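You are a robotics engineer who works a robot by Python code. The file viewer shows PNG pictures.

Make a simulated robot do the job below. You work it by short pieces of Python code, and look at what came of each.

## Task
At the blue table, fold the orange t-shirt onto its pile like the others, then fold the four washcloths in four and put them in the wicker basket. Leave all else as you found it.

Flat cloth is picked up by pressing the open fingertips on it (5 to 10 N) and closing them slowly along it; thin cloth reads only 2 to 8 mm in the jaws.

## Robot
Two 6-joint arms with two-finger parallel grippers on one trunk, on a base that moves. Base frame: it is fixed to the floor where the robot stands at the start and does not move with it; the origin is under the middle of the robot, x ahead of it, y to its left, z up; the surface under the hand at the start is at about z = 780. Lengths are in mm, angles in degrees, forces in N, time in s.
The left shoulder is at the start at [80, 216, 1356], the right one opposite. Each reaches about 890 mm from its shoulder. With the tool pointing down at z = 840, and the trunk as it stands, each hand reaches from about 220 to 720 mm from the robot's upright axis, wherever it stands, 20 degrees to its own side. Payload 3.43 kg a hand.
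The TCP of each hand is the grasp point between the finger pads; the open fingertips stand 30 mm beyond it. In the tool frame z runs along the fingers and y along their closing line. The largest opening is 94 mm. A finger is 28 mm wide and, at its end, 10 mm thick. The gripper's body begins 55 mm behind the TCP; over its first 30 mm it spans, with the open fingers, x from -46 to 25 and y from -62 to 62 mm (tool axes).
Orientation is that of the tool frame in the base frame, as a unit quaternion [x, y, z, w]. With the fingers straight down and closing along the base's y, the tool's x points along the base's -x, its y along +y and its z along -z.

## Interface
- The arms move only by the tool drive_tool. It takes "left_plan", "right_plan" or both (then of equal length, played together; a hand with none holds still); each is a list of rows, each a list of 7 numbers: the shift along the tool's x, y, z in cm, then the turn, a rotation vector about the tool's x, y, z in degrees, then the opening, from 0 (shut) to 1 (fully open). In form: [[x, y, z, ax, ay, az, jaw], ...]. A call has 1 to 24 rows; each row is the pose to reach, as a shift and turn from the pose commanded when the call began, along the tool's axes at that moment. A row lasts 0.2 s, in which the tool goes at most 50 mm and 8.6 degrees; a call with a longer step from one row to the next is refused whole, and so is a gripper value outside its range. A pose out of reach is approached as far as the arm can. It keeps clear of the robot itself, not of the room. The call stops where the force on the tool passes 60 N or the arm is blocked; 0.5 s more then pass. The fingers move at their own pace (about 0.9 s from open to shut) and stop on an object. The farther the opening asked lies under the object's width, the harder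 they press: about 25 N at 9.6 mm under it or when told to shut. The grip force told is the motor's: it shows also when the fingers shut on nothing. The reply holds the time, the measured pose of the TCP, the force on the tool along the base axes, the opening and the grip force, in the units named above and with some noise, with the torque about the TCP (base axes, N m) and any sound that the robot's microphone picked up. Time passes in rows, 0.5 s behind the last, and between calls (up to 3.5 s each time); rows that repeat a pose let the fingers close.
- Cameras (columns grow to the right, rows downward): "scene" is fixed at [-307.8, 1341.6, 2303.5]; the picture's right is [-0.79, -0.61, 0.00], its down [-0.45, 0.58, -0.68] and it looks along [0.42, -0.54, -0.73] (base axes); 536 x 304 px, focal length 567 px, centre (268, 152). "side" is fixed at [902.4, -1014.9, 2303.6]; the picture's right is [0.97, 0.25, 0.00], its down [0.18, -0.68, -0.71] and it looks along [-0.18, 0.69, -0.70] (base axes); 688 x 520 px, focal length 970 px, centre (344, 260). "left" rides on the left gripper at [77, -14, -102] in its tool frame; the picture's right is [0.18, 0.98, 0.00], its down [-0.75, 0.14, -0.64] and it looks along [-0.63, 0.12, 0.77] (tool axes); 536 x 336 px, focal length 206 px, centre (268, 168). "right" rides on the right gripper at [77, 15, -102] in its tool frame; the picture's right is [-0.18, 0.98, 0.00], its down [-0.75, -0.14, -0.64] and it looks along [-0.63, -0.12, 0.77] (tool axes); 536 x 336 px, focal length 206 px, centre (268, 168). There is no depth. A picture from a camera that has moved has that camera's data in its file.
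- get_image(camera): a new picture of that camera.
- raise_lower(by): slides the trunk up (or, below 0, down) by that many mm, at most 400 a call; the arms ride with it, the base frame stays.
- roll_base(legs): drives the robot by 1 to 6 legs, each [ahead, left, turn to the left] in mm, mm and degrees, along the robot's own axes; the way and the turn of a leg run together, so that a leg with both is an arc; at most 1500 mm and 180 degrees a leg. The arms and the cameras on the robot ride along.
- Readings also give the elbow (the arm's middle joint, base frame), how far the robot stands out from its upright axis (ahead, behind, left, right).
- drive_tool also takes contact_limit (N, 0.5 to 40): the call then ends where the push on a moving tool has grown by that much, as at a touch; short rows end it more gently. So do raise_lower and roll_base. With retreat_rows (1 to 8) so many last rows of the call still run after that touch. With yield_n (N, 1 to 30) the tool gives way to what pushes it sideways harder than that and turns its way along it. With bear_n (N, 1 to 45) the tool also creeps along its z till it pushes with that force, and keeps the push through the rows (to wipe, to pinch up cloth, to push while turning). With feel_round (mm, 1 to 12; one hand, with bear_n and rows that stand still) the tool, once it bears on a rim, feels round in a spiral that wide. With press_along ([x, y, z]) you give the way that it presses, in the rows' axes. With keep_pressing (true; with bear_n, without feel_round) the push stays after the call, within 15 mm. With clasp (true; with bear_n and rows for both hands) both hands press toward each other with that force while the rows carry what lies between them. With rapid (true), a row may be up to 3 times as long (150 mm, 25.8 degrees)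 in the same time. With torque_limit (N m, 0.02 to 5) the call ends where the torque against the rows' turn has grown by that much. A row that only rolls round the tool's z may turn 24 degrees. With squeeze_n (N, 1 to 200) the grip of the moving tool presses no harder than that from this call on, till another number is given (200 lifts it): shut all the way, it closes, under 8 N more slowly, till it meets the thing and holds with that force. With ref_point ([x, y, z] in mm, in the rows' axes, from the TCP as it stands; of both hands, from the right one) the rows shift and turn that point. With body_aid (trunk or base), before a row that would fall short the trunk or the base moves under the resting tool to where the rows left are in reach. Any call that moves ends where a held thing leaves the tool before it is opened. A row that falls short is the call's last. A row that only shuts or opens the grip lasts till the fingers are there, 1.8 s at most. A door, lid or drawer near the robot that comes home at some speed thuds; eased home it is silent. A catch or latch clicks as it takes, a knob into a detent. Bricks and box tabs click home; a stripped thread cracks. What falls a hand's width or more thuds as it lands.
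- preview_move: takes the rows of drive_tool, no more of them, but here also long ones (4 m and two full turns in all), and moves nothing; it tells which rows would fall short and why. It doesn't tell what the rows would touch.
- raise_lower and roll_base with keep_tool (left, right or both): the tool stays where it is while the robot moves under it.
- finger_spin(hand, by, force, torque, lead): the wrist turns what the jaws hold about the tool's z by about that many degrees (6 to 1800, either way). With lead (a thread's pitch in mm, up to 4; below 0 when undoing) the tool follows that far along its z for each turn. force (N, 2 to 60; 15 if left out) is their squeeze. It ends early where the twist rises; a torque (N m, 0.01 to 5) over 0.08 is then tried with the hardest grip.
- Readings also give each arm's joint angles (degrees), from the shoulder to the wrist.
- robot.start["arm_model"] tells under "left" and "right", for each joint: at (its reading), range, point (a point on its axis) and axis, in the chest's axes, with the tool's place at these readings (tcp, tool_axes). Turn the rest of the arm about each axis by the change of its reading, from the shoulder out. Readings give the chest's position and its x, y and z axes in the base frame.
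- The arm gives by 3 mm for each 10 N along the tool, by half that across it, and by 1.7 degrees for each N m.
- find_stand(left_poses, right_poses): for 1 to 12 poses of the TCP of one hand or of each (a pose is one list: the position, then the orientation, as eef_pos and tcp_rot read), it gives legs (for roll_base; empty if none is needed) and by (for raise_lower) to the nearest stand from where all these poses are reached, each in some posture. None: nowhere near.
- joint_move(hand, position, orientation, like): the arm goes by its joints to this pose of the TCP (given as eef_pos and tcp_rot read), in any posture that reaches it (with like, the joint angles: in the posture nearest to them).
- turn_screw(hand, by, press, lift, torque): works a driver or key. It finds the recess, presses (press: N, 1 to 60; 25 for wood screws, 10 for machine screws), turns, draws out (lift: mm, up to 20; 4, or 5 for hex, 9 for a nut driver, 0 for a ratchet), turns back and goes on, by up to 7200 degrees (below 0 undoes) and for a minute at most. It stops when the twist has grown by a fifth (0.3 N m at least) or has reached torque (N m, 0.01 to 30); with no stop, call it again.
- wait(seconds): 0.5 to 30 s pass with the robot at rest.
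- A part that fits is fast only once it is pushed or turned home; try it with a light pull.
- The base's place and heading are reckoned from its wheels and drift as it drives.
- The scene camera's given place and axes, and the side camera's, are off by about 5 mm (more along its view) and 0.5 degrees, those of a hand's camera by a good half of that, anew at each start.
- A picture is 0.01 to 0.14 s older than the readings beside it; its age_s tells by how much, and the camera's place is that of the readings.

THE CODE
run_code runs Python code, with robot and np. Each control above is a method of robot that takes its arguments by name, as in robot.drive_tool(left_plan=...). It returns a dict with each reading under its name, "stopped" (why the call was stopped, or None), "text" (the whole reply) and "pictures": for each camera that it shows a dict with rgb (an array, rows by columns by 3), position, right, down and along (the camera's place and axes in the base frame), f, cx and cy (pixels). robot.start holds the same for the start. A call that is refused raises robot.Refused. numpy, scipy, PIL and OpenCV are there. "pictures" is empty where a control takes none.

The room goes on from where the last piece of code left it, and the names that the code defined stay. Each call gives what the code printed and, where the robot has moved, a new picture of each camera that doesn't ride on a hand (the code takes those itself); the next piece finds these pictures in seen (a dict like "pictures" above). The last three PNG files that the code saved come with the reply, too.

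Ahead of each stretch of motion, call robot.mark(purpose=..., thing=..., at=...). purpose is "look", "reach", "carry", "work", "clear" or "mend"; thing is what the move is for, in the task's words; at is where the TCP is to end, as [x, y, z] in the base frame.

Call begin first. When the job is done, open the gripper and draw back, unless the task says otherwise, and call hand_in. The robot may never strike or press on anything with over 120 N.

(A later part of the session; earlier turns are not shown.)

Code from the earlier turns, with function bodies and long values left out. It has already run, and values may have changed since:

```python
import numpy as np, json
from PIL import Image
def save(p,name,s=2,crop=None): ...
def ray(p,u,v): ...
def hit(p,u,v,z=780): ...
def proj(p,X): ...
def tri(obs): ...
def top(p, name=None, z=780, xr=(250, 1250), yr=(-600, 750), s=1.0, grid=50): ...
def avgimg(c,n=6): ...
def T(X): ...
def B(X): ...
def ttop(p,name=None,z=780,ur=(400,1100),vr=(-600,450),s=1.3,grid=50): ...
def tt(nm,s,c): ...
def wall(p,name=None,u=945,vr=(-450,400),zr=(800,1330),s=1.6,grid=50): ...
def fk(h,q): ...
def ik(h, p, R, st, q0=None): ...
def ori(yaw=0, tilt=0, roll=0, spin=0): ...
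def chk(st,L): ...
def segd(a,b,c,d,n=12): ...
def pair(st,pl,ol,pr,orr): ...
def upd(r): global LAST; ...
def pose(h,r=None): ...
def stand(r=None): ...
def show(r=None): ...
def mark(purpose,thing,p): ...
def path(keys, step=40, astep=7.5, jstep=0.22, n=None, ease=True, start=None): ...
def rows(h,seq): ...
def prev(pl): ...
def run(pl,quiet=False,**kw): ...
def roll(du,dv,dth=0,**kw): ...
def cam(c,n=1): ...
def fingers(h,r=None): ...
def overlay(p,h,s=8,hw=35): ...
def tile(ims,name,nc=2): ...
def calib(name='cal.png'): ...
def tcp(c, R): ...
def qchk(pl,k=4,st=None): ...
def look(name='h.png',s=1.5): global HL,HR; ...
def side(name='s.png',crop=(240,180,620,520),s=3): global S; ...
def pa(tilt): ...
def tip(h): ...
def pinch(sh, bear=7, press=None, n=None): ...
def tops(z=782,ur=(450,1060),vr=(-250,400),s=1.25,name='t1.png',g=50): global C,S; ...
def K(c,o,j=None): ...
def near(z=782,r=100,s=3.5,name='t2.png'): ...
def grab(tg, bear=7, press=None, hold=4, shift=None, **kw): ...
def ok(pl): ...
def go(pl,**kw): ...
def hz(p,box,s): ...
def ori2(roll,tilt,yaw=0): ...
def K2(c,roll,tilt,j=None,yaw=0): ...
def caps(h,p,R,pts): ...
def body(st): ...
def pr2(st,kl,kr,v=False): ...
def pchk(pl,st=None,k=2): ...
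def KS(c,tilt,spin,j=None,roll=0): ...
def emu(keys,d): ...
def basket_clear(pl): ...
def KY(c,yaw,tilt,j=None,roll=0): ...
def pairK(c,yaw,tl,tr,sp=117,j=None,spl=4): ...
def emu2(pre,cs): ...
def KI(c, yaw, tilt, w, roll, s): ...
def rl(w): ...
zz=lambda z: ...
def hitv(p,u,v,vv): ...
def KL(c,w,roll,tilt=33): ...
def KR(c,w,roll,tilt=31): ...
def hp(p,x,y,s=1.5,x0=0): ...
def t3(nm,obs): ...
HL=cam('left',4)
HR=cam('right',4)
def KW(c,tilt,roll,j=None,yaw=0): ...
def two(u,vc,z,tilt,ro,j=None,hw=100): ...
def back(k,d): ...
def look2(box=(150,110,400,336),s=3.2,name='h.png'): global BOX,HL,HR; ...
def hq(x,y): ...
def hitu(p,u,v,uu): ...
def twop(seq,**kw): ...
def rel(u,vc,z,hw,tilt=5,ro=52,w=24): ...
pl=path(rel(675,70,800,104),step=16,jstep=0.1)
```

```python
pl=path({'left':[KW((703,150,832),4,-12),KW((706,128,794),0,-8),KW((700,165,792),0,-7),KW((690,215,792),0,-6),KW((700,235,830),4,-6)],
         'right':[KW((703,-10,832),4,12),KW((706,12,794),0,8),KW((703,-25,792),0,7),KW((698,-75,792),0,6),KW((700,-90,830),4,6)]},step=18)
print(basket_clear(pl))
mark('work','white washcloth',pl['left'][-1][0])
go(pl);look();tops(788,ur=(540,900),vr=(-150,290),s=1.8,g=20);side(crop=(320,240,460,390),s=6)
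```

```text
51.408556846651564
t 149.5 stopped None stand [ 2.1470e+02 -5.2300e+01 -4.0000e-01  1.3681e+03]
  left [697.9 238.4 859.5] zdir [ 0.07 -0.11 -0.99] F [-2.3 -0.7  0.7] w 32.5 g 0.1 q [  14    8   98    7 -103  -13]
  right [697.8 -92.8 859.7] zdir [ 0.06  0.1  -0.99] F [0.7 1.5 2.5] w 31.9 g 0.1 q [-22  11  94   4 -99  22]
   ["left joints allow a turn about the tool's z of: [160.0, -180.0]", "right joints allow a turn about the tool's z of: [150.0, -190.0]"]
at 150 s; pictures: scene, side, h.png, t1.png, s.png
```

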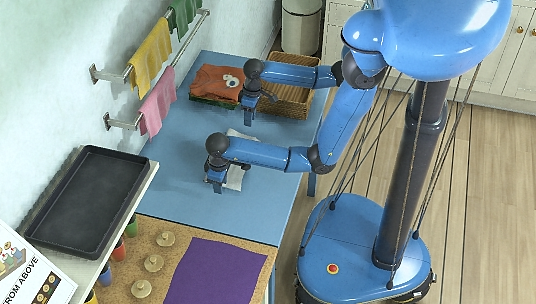

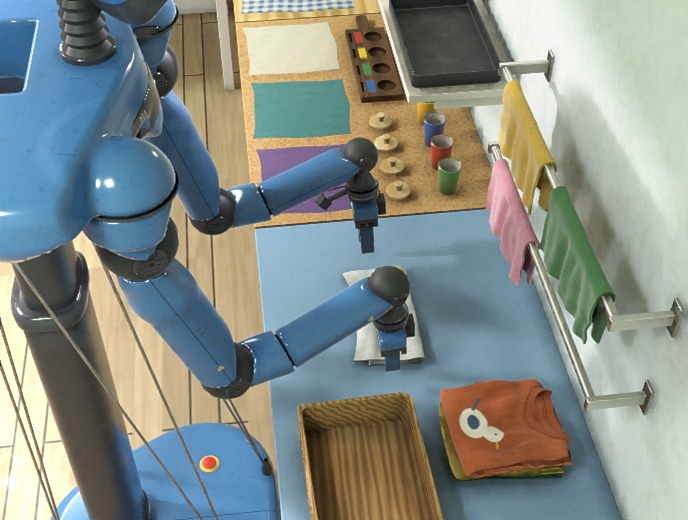

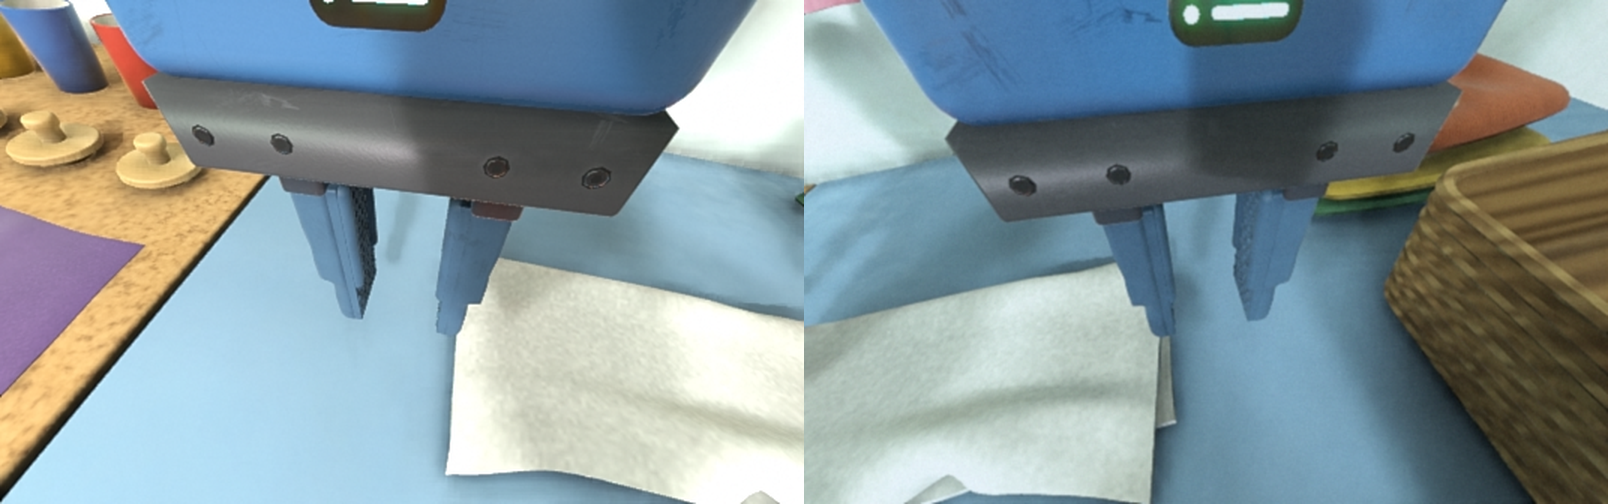

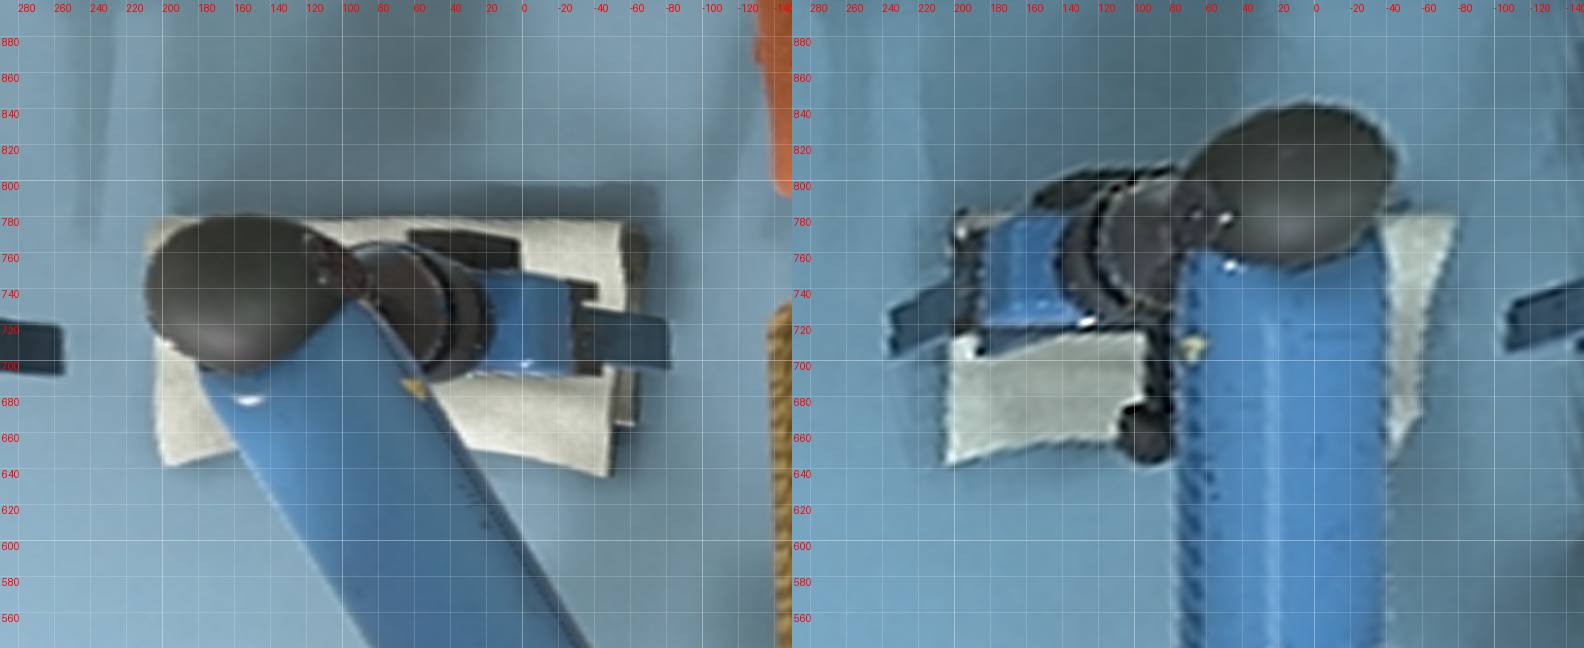

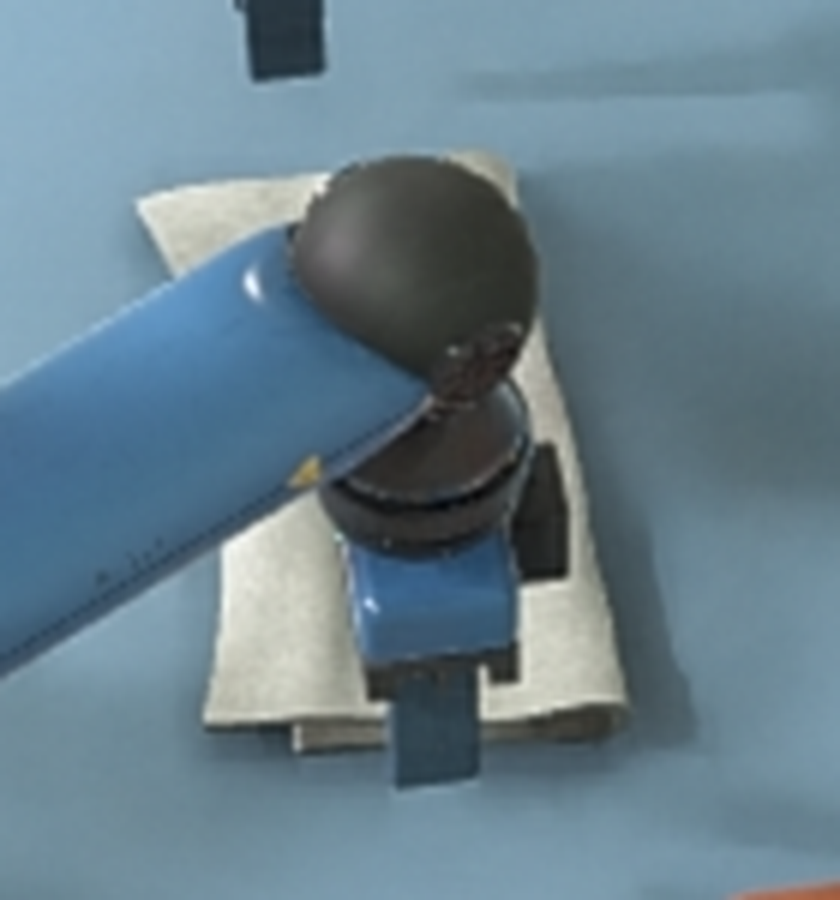

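```python
pl=path({'left':[KW((738,175,822),0,0),KW((744,158,787),0,0),KW((765,158,787),0,0),KW((763,162,822),0,0)],
         'right':[KW((736,-38,822),0,0),KW((741,-20,787),0,0),KW((768,-22,787),0,0),KW((766,-26,822),0,0)]},step=14)
# stop dead at the corners of the stroke
def seqs(*pls):
    return {h:sum([p[h] for p in pls],[]) for h in pls[0]}
def chain(keylists,start=None,**kw):
    out=[];st_=start
    for ks in keylists:
        k=dict(kw);k.update(ks.pop('kw',{}))
        p=path(ks,start=st_,**k);out.append(p);st_={h:p[h][-1] for h in p}
    return seqs(*out)
pl=chain([{'left':[KW((738,175,822),0,0),KW((744,158,787),0,0)],'right':[KW((736,-38,822),0,0),KW((741,-20,787),0,0)]},
          {'left':[KW((744,158,787),0,0)],'right':[KW((741,-20,787),0,0)]},
          {'left':[KW((765,158,787),0,0)],'right':[KW((768,-22,787),0,0)],'kw':{'n':4}},
          {'left':[KW((765,158,787),0,0)],'right':[KW((768,-22,787),0,0)]},
          {'left':[KW((758,175,835),4,0)],'right':[KW((760,-30,835),4,0)]}],step=20)
mark('mend','white washcloth',pl['left'][-1][0])
go(pl);look();tops(788,ur=(540,900),vr=(-150,290),s=1.8,g=20);side(crop=(320,240,460,390),s=6)
```

```text
t 153.3 stopped None stand [ 2.1490e+02 -5.2200e+01 -4.0000e-01  1.3681e+03]
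  left [755.9 174.9 864.7] zdir [ 0.07 -0.   -1.  ] F [-1.3 -1.5 -0.1] w 32.5 g 0.1 q [   2   15   89    0 -100   -2]
  right [758.2 -29.8 865.1] zdir [ 0.07 -0.   -1.  ] F [0.2 0.7 2.8] w 31.9 g 0.1 q [-28  26  73  -2 -95  28]
   ["left joints allow a turn about the tool's z of: [170.0, -170.0]", "right joints allow a turn about the tool's z of: [140.0, -200.0]"]
at 153 s; pictures: scene, side, h.png, t1.png, s.png
```

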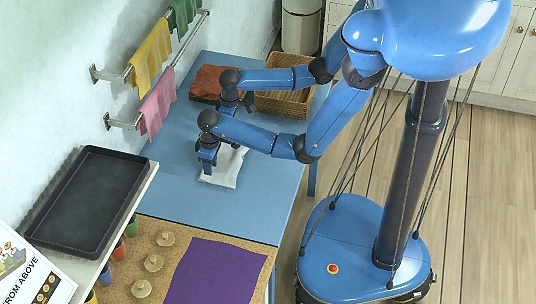

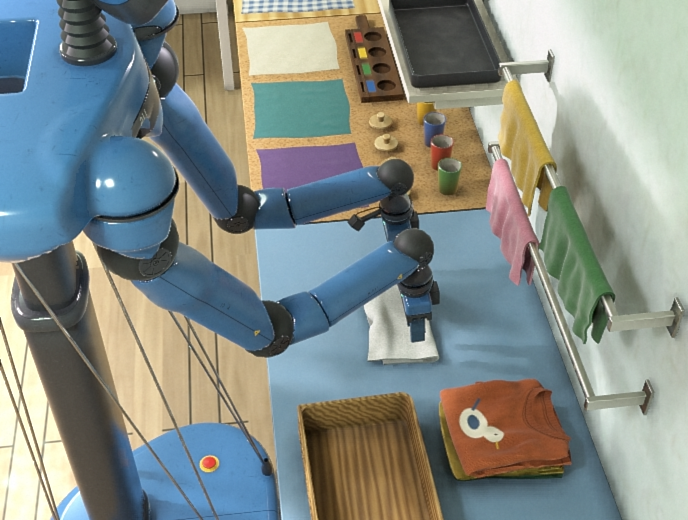

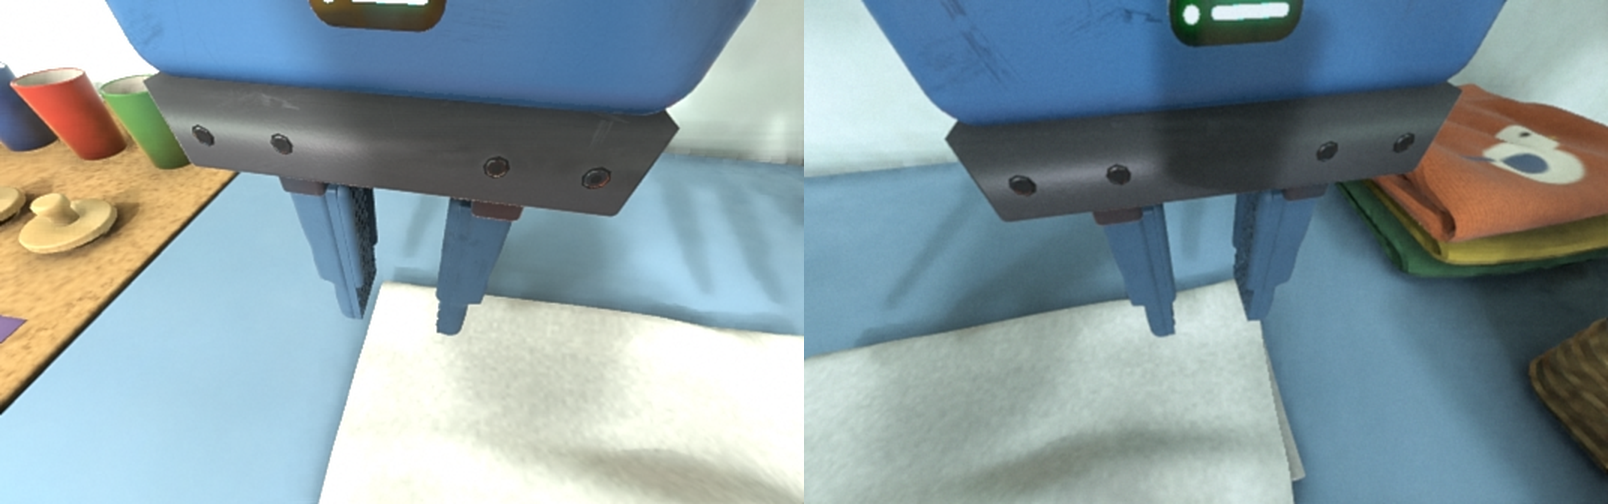

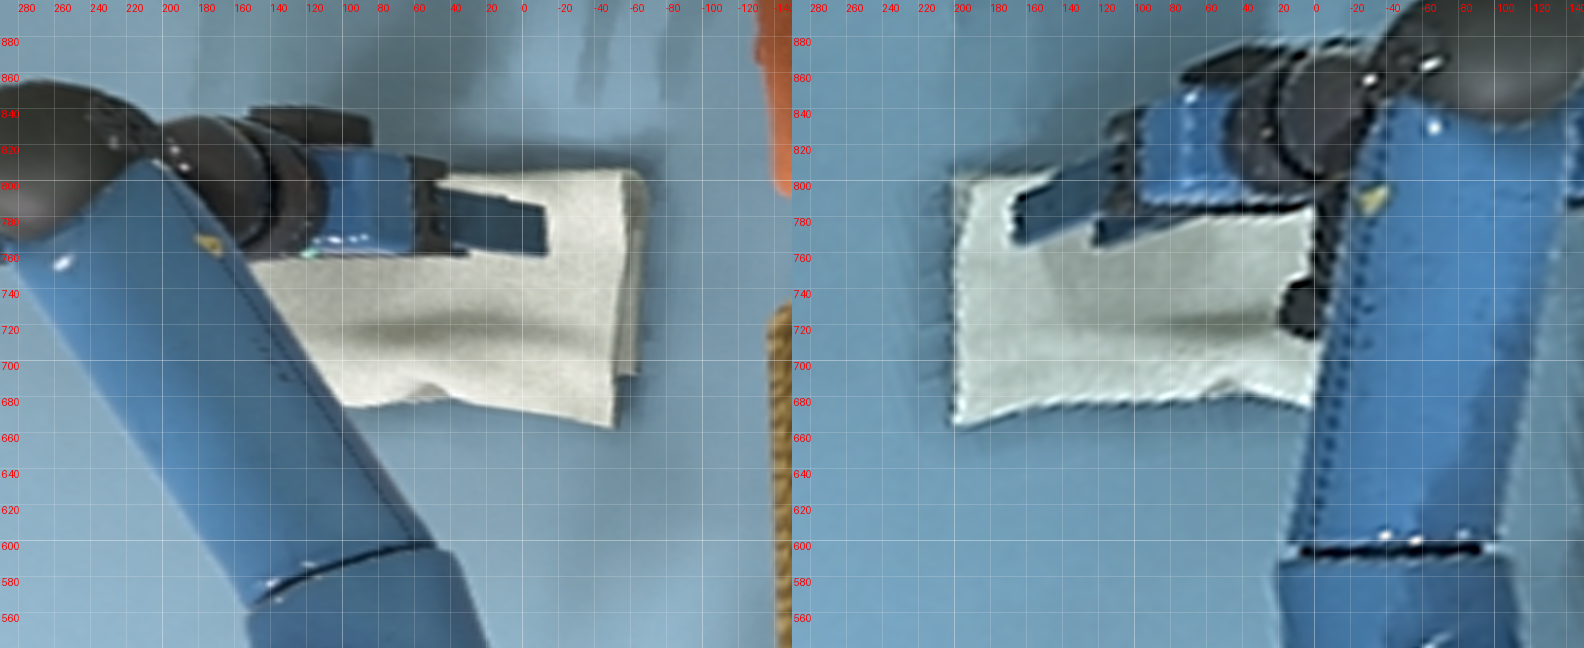

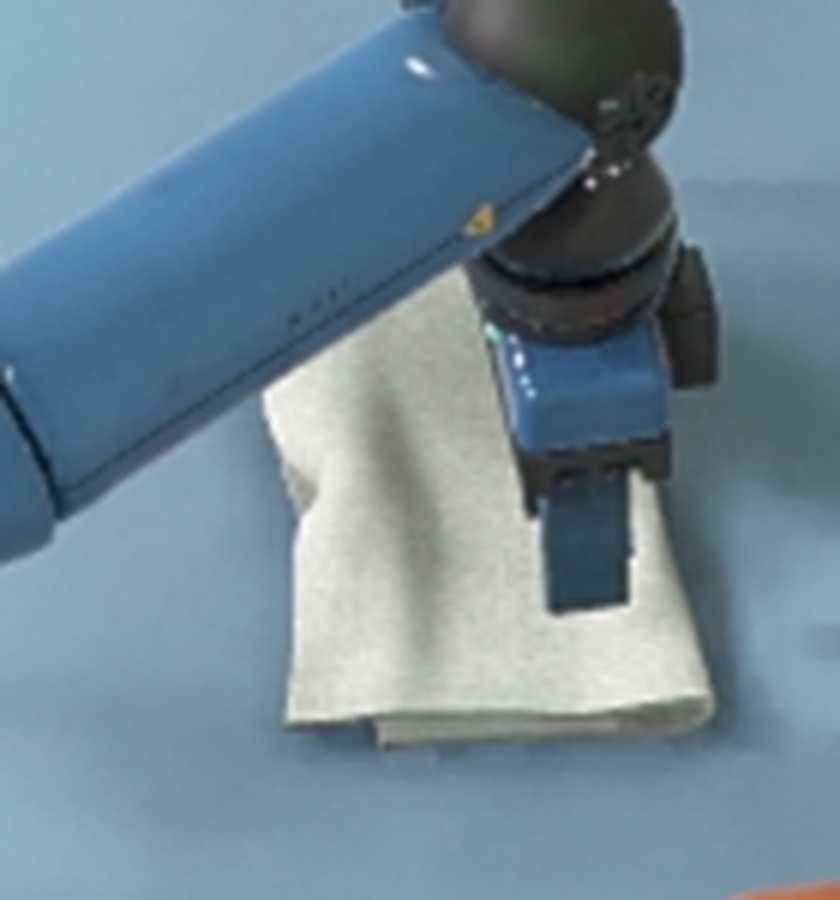

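```python
show()
```

```text
t 153.3 stopped None stand [ 2.1490e+02 -5.2200e+01 -4.0000e-01  1.3681e+03]
  left [755.9 174.9 864.7] zdir [ 0.07 -0.   -1.  ] F [-1.3 -1.5 -0.1] w 32.5 g 0.1 q [   2   15   89    0 -100   -2]
  right [758.2 -29.8 865.1] zdir [ 0.07 -0.   -1.  ] F [0.2 0.7 2.8] w 31.9 g 0.1 q [-28  26  73  -2 -95  28]
   ["left joints allow a turn about the tool's z of: [170.0, -170.0]", "right joints allow a turn about the tool's z of: [140.0, -200.0]"]
at 153 s; pictures: none, as the robot has not moved
```

```python
tops(785,(560,900),(-150,290),2.0,g=20)
side()
look2()
```

```text
at 153 s; pictures: t1.png, s.png, h.png
```

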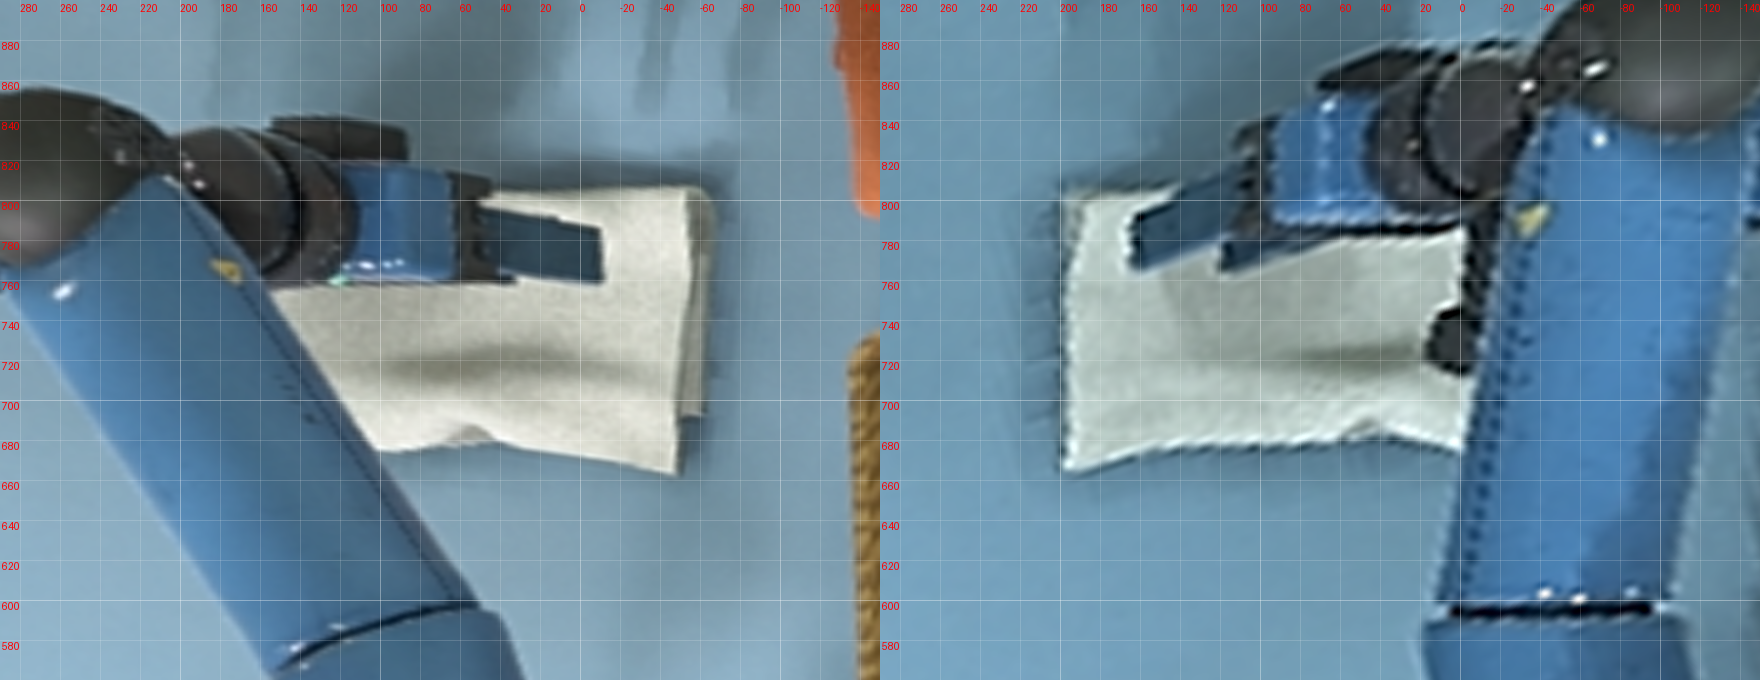

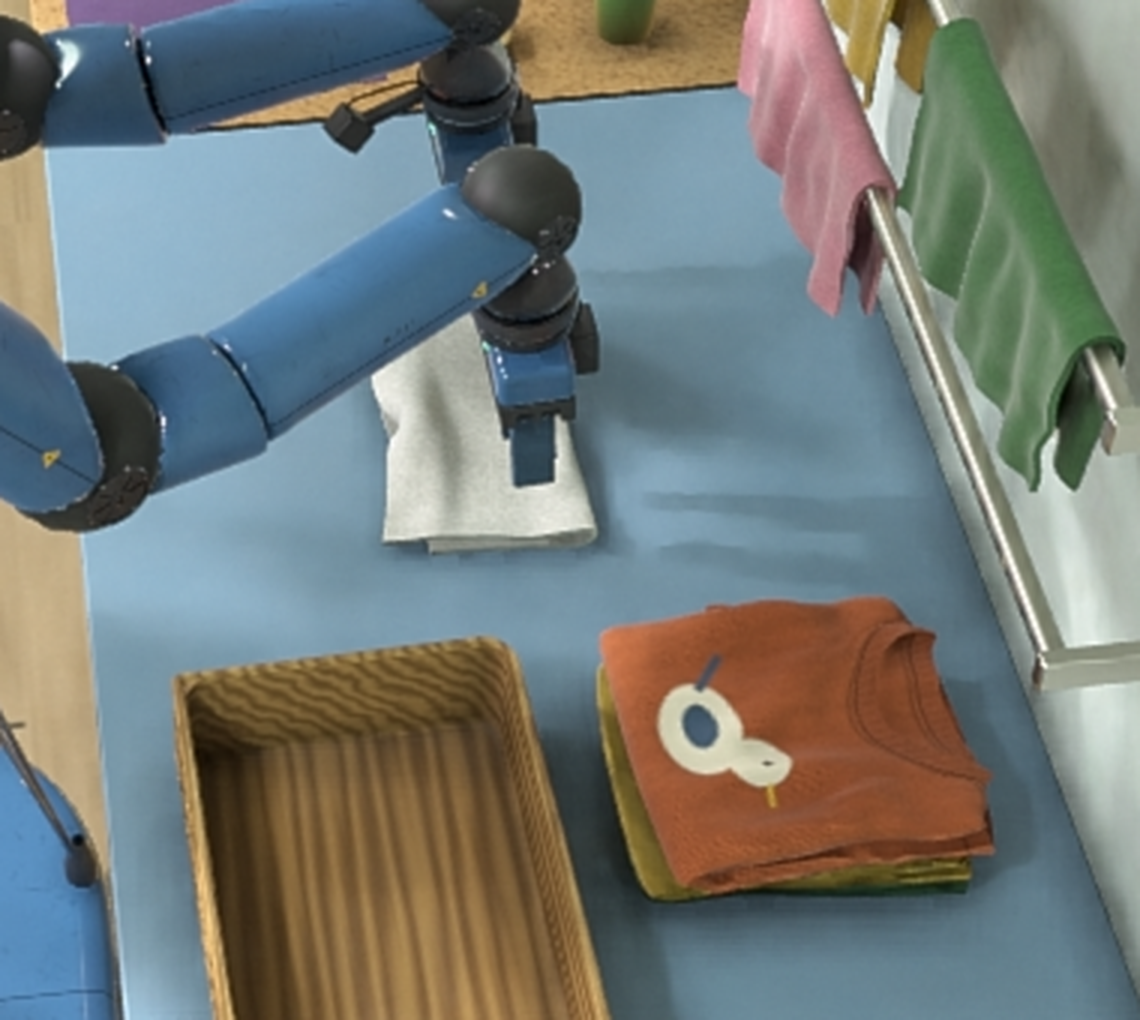

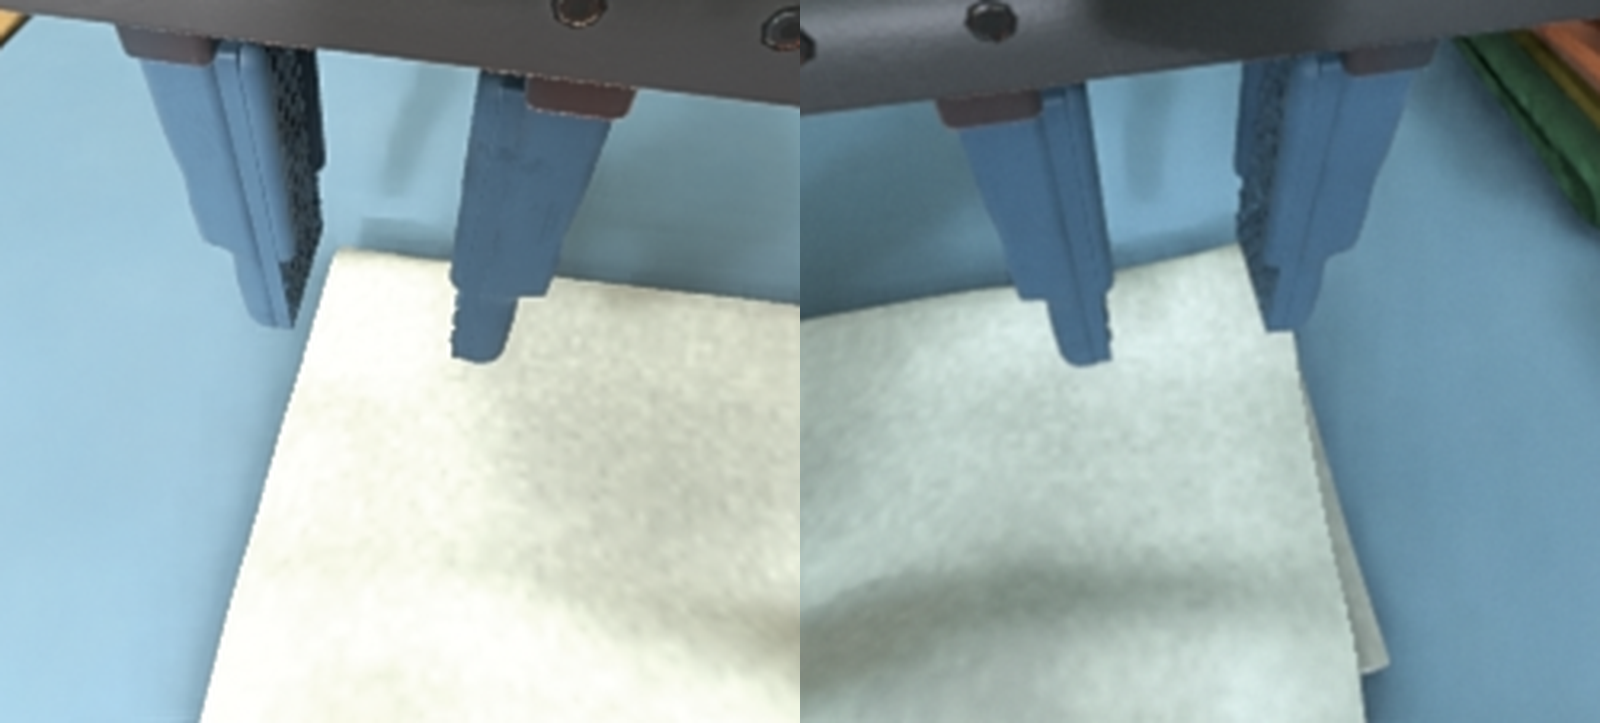

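```python
a=ttop(HL,None,785,(630,830),(110,240),4.5,10);b=ttop(HR,None,785,(630,830),(-90,40),4.5,10)
tile([a,b],'t2.png')
from PIL import ImageOps
C=cam('scene',8)
P=proj(C,B(np.array([[730,200,785.]])))[0];print(P)
im=Image.fromarray(np.asarray(C['rgb']).astype(np.uint8)).crop((int(P[0]-45),int(P[1]-45),int(P[0]+55),int(P[1]+35))).resize((1200,960),Image.LANCZOS);im.save('c.png')
tile([Image.fromarray(np.asarray(p['rgb'])[::-1,::-1].copy().astype(np.uint8)).resize((938,588),Image.LANCZOS) for p in (HL,HR)],'h.png')
```

```text
[217.08947107 185.4176504 ]
at 153 s; pictures: t2.png, c.png, h.png
```

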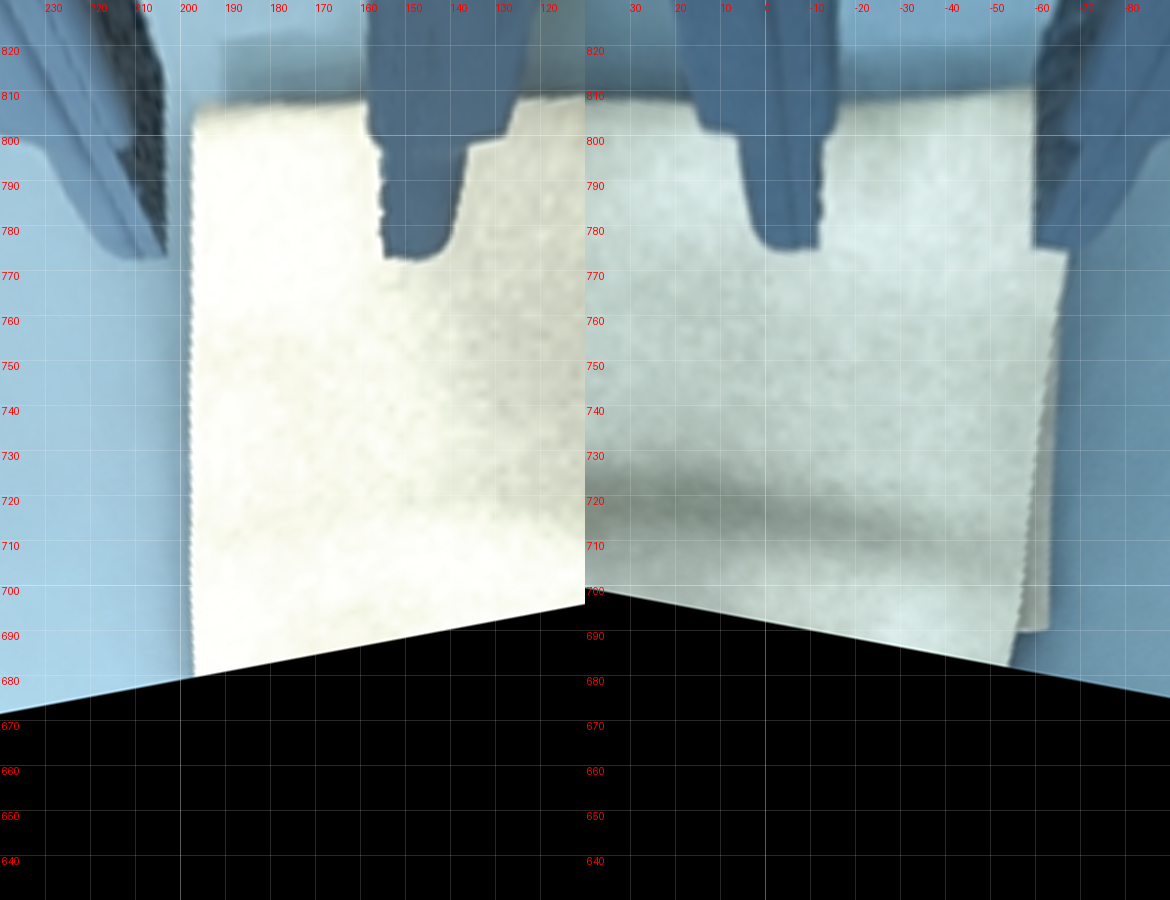

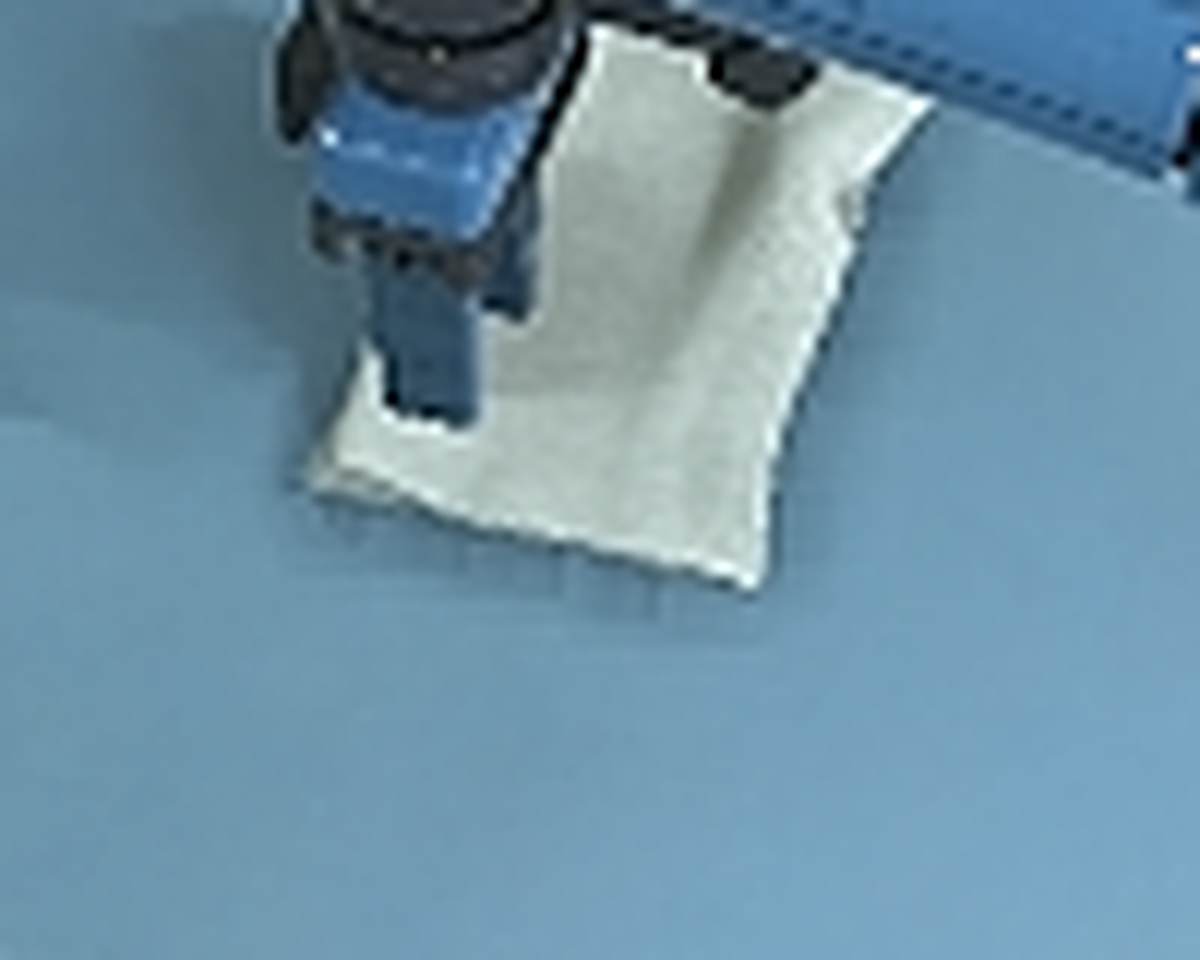

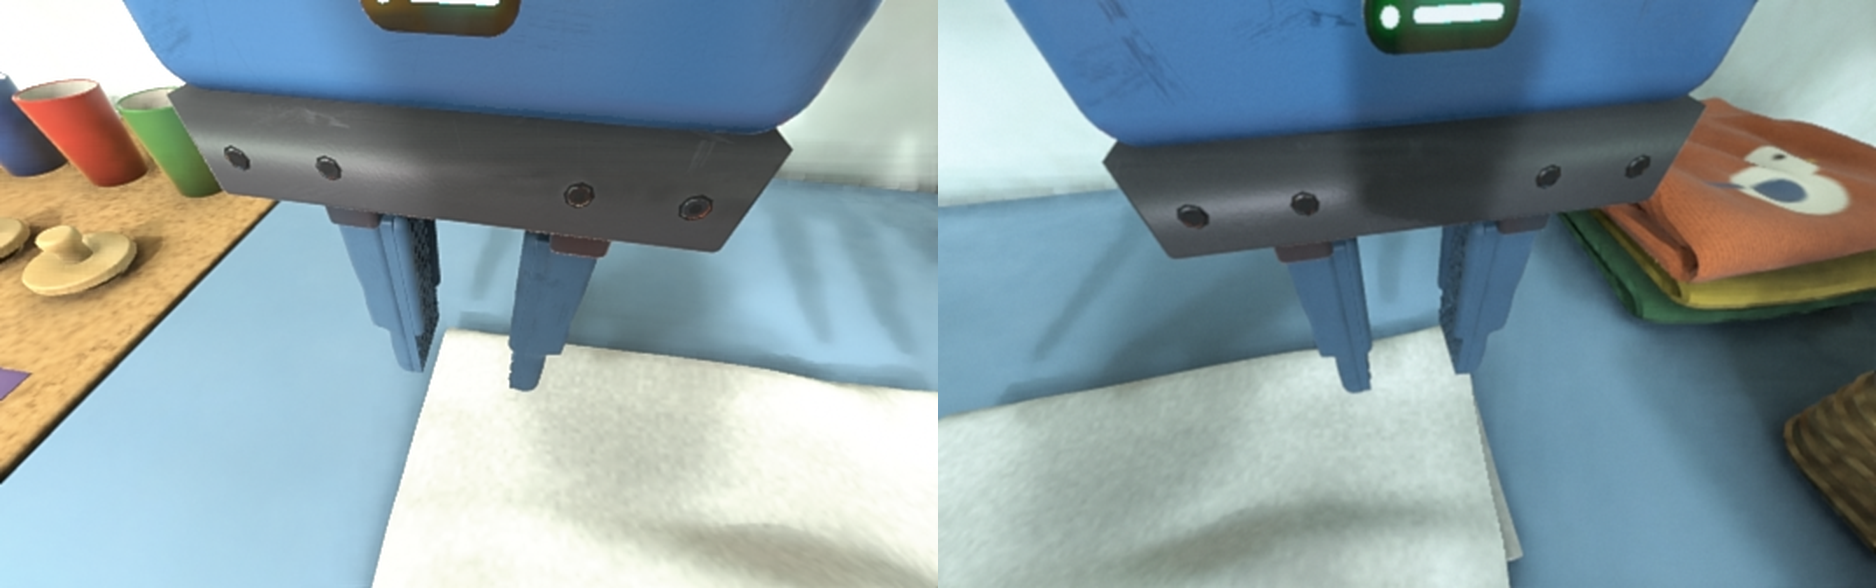

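```python
gL=KW((666,174,783),0,0,34);gR=KW((671,-24,783),0,0,34)
pl=path({'left':[KW((690,174,826),2,0,34),back(gL,20)],'right':[KW((694,-25,826),2,0,34),back(gR,20)]},step=30)
pchk(pl);prev(pl)
mark('mend','white washcloth: even up the top layer',gR[0])
go(pl)
look2()
a=ttop(HL,None,785,(620,760),(110,240),5,10);b=ttop(HR,None,785,(620,760),(-90,40),5,10)
tile([a,b],'t2.png');side(crop=(300,250,480,400),s=6)
```

```text
0 [734. 175. 864.] [737. -28. 864.] {'e': (0, 0), 'd': (78, 3, 3), 'body': 82, 'ql': [2, 12, 94, 0, -102, -2], 'qr': [-30, 23, 78, -2, -97, 29]}
2 [679. 174. 850.] [683. -25. 849.] {'e': (0, 0), 'd': (75, 3, 3), 'body': 65, 'ql': [2, 4, 101, 0, -103, -2], 'qr': [-33, 16, 85, -1, -100, 32]}
3 [666. 174. 833.] [671. -24. 833.] {'e': (0, 0), 'd': (74, 3, 3), 'body': 62, 'ql': [2, 2, 100, 0, -102, -2], 'qr': [-33, 15, 83, 0, -98, 33]}
N 4 every row is in reach
t 155.3 stopped None stand [ 2.1430e+02 -5.2300e+01 -4.0000e-01  1.3681e+03]
  left [665.6 173.7 833.2] zdir [ 0.  0. -1.] F [-0.9 -0.6  0.1] w 32.5 g 0.1 q [   2    2  100    0 -102   -2]
  right [671.1 -24.2 832.3] zdir [ 0. -0. -1.] F [-0.1  1.1  0.8] w 35.0 g 0.1 q [-33  15  83   0 -98  33]
   ["left joints allow a turn about the tool's z of: [170.0, -170.0]", "right joints allow a turn about the tool's z of: [140.0, -200.0]"]
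at 155 s; pictures: scene, side, h.png, t2.png, s.png
```

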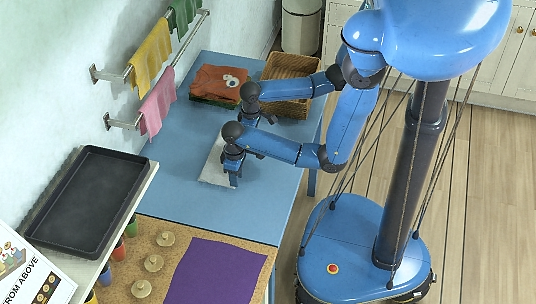

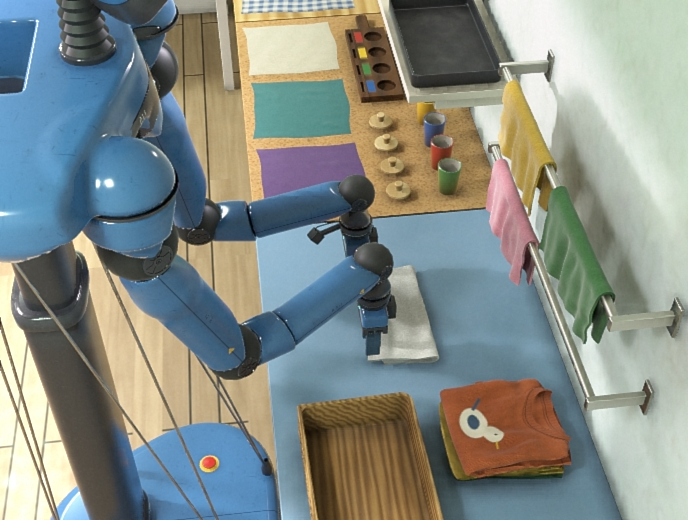

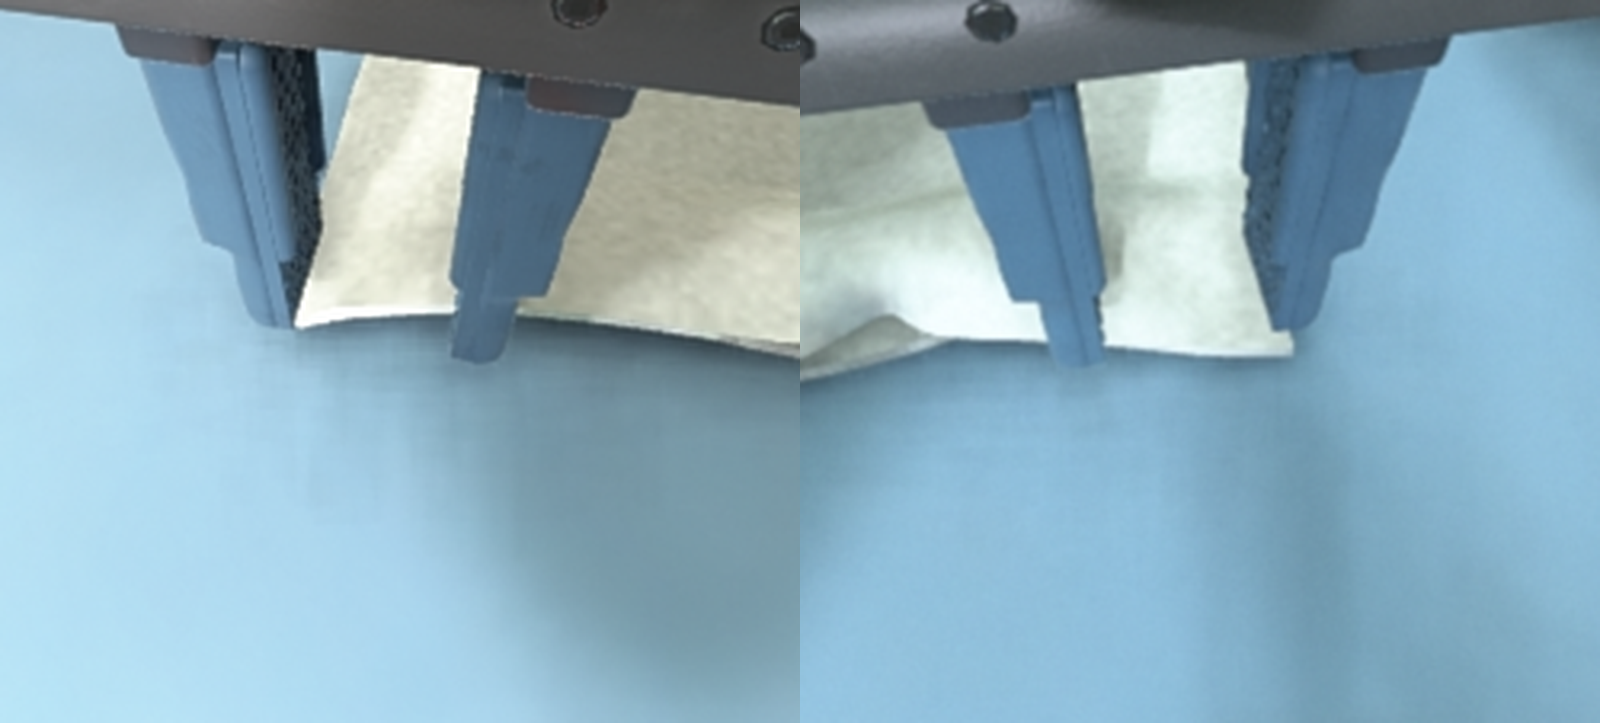

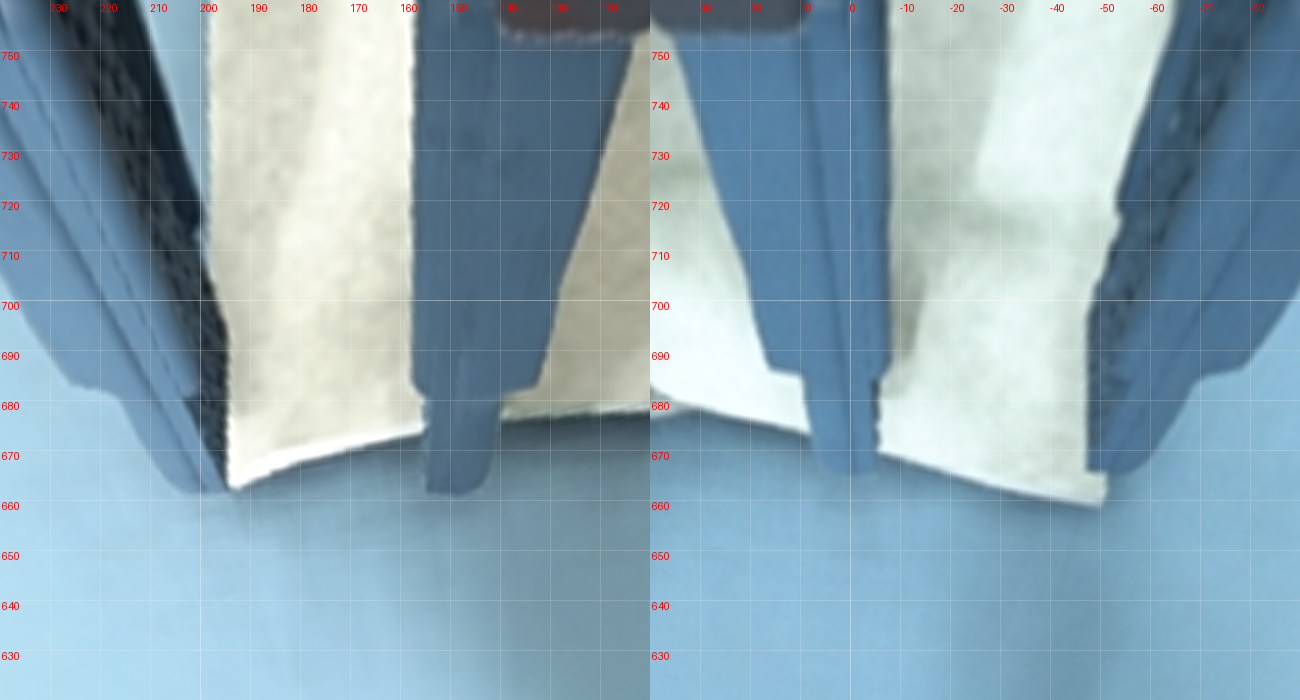

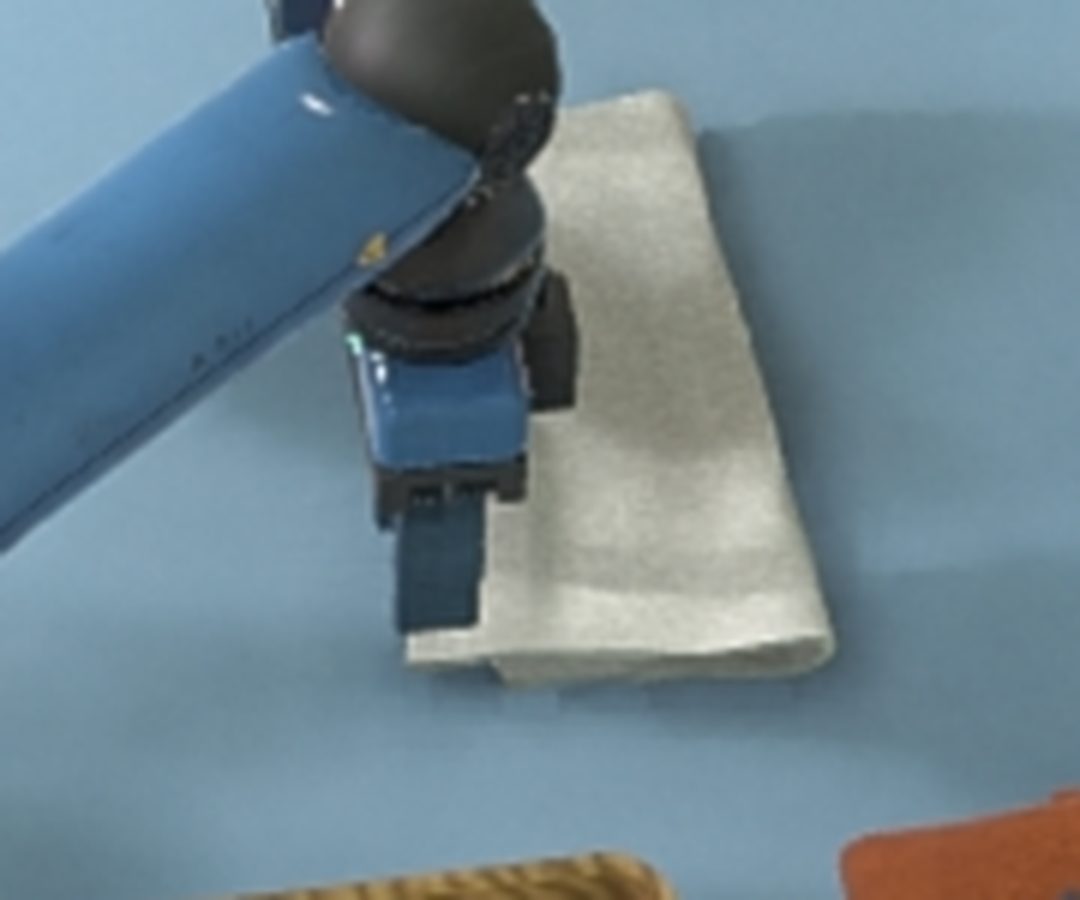

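```python
gL=KW((664,174.5,783.5),0,0,32.5);gR=KW((667,-25.5,783.5),0,0,34)
r=grab({'left':gL,'right':gR},bear=7,shift={'left':[0,-10,0],'right':[0,10,0]})
look2();side(crop=(300,250,480,400),s=6)
```

```text
t 158.1 stopped None stand [ 2.1270e+02 -5.2700e+01 -4.0000e-01  1.3681e+03]
  left [664.6 164.7 814.7] zdir [ 0.01  0.   -1.  ] F [-3.2  0.3  7.4] w 5.3 g 4.3 q [  1   2  97   0 -99   0]
  right [666.5 -16.2 813.2] zdir [ 0. -0. -1.] F [-0.8 -0.7  7.2] w 5.3 g 6.0 q [-34  15  79   0 -95  34]
   ["left joints allow a turn about the tool's z of: [170.0, -170.0]", "right joints allow a turn about the tool's z of: [130.0, -200.0]"]
at 158 s; pictures: scene, side, h.png, s.png
```

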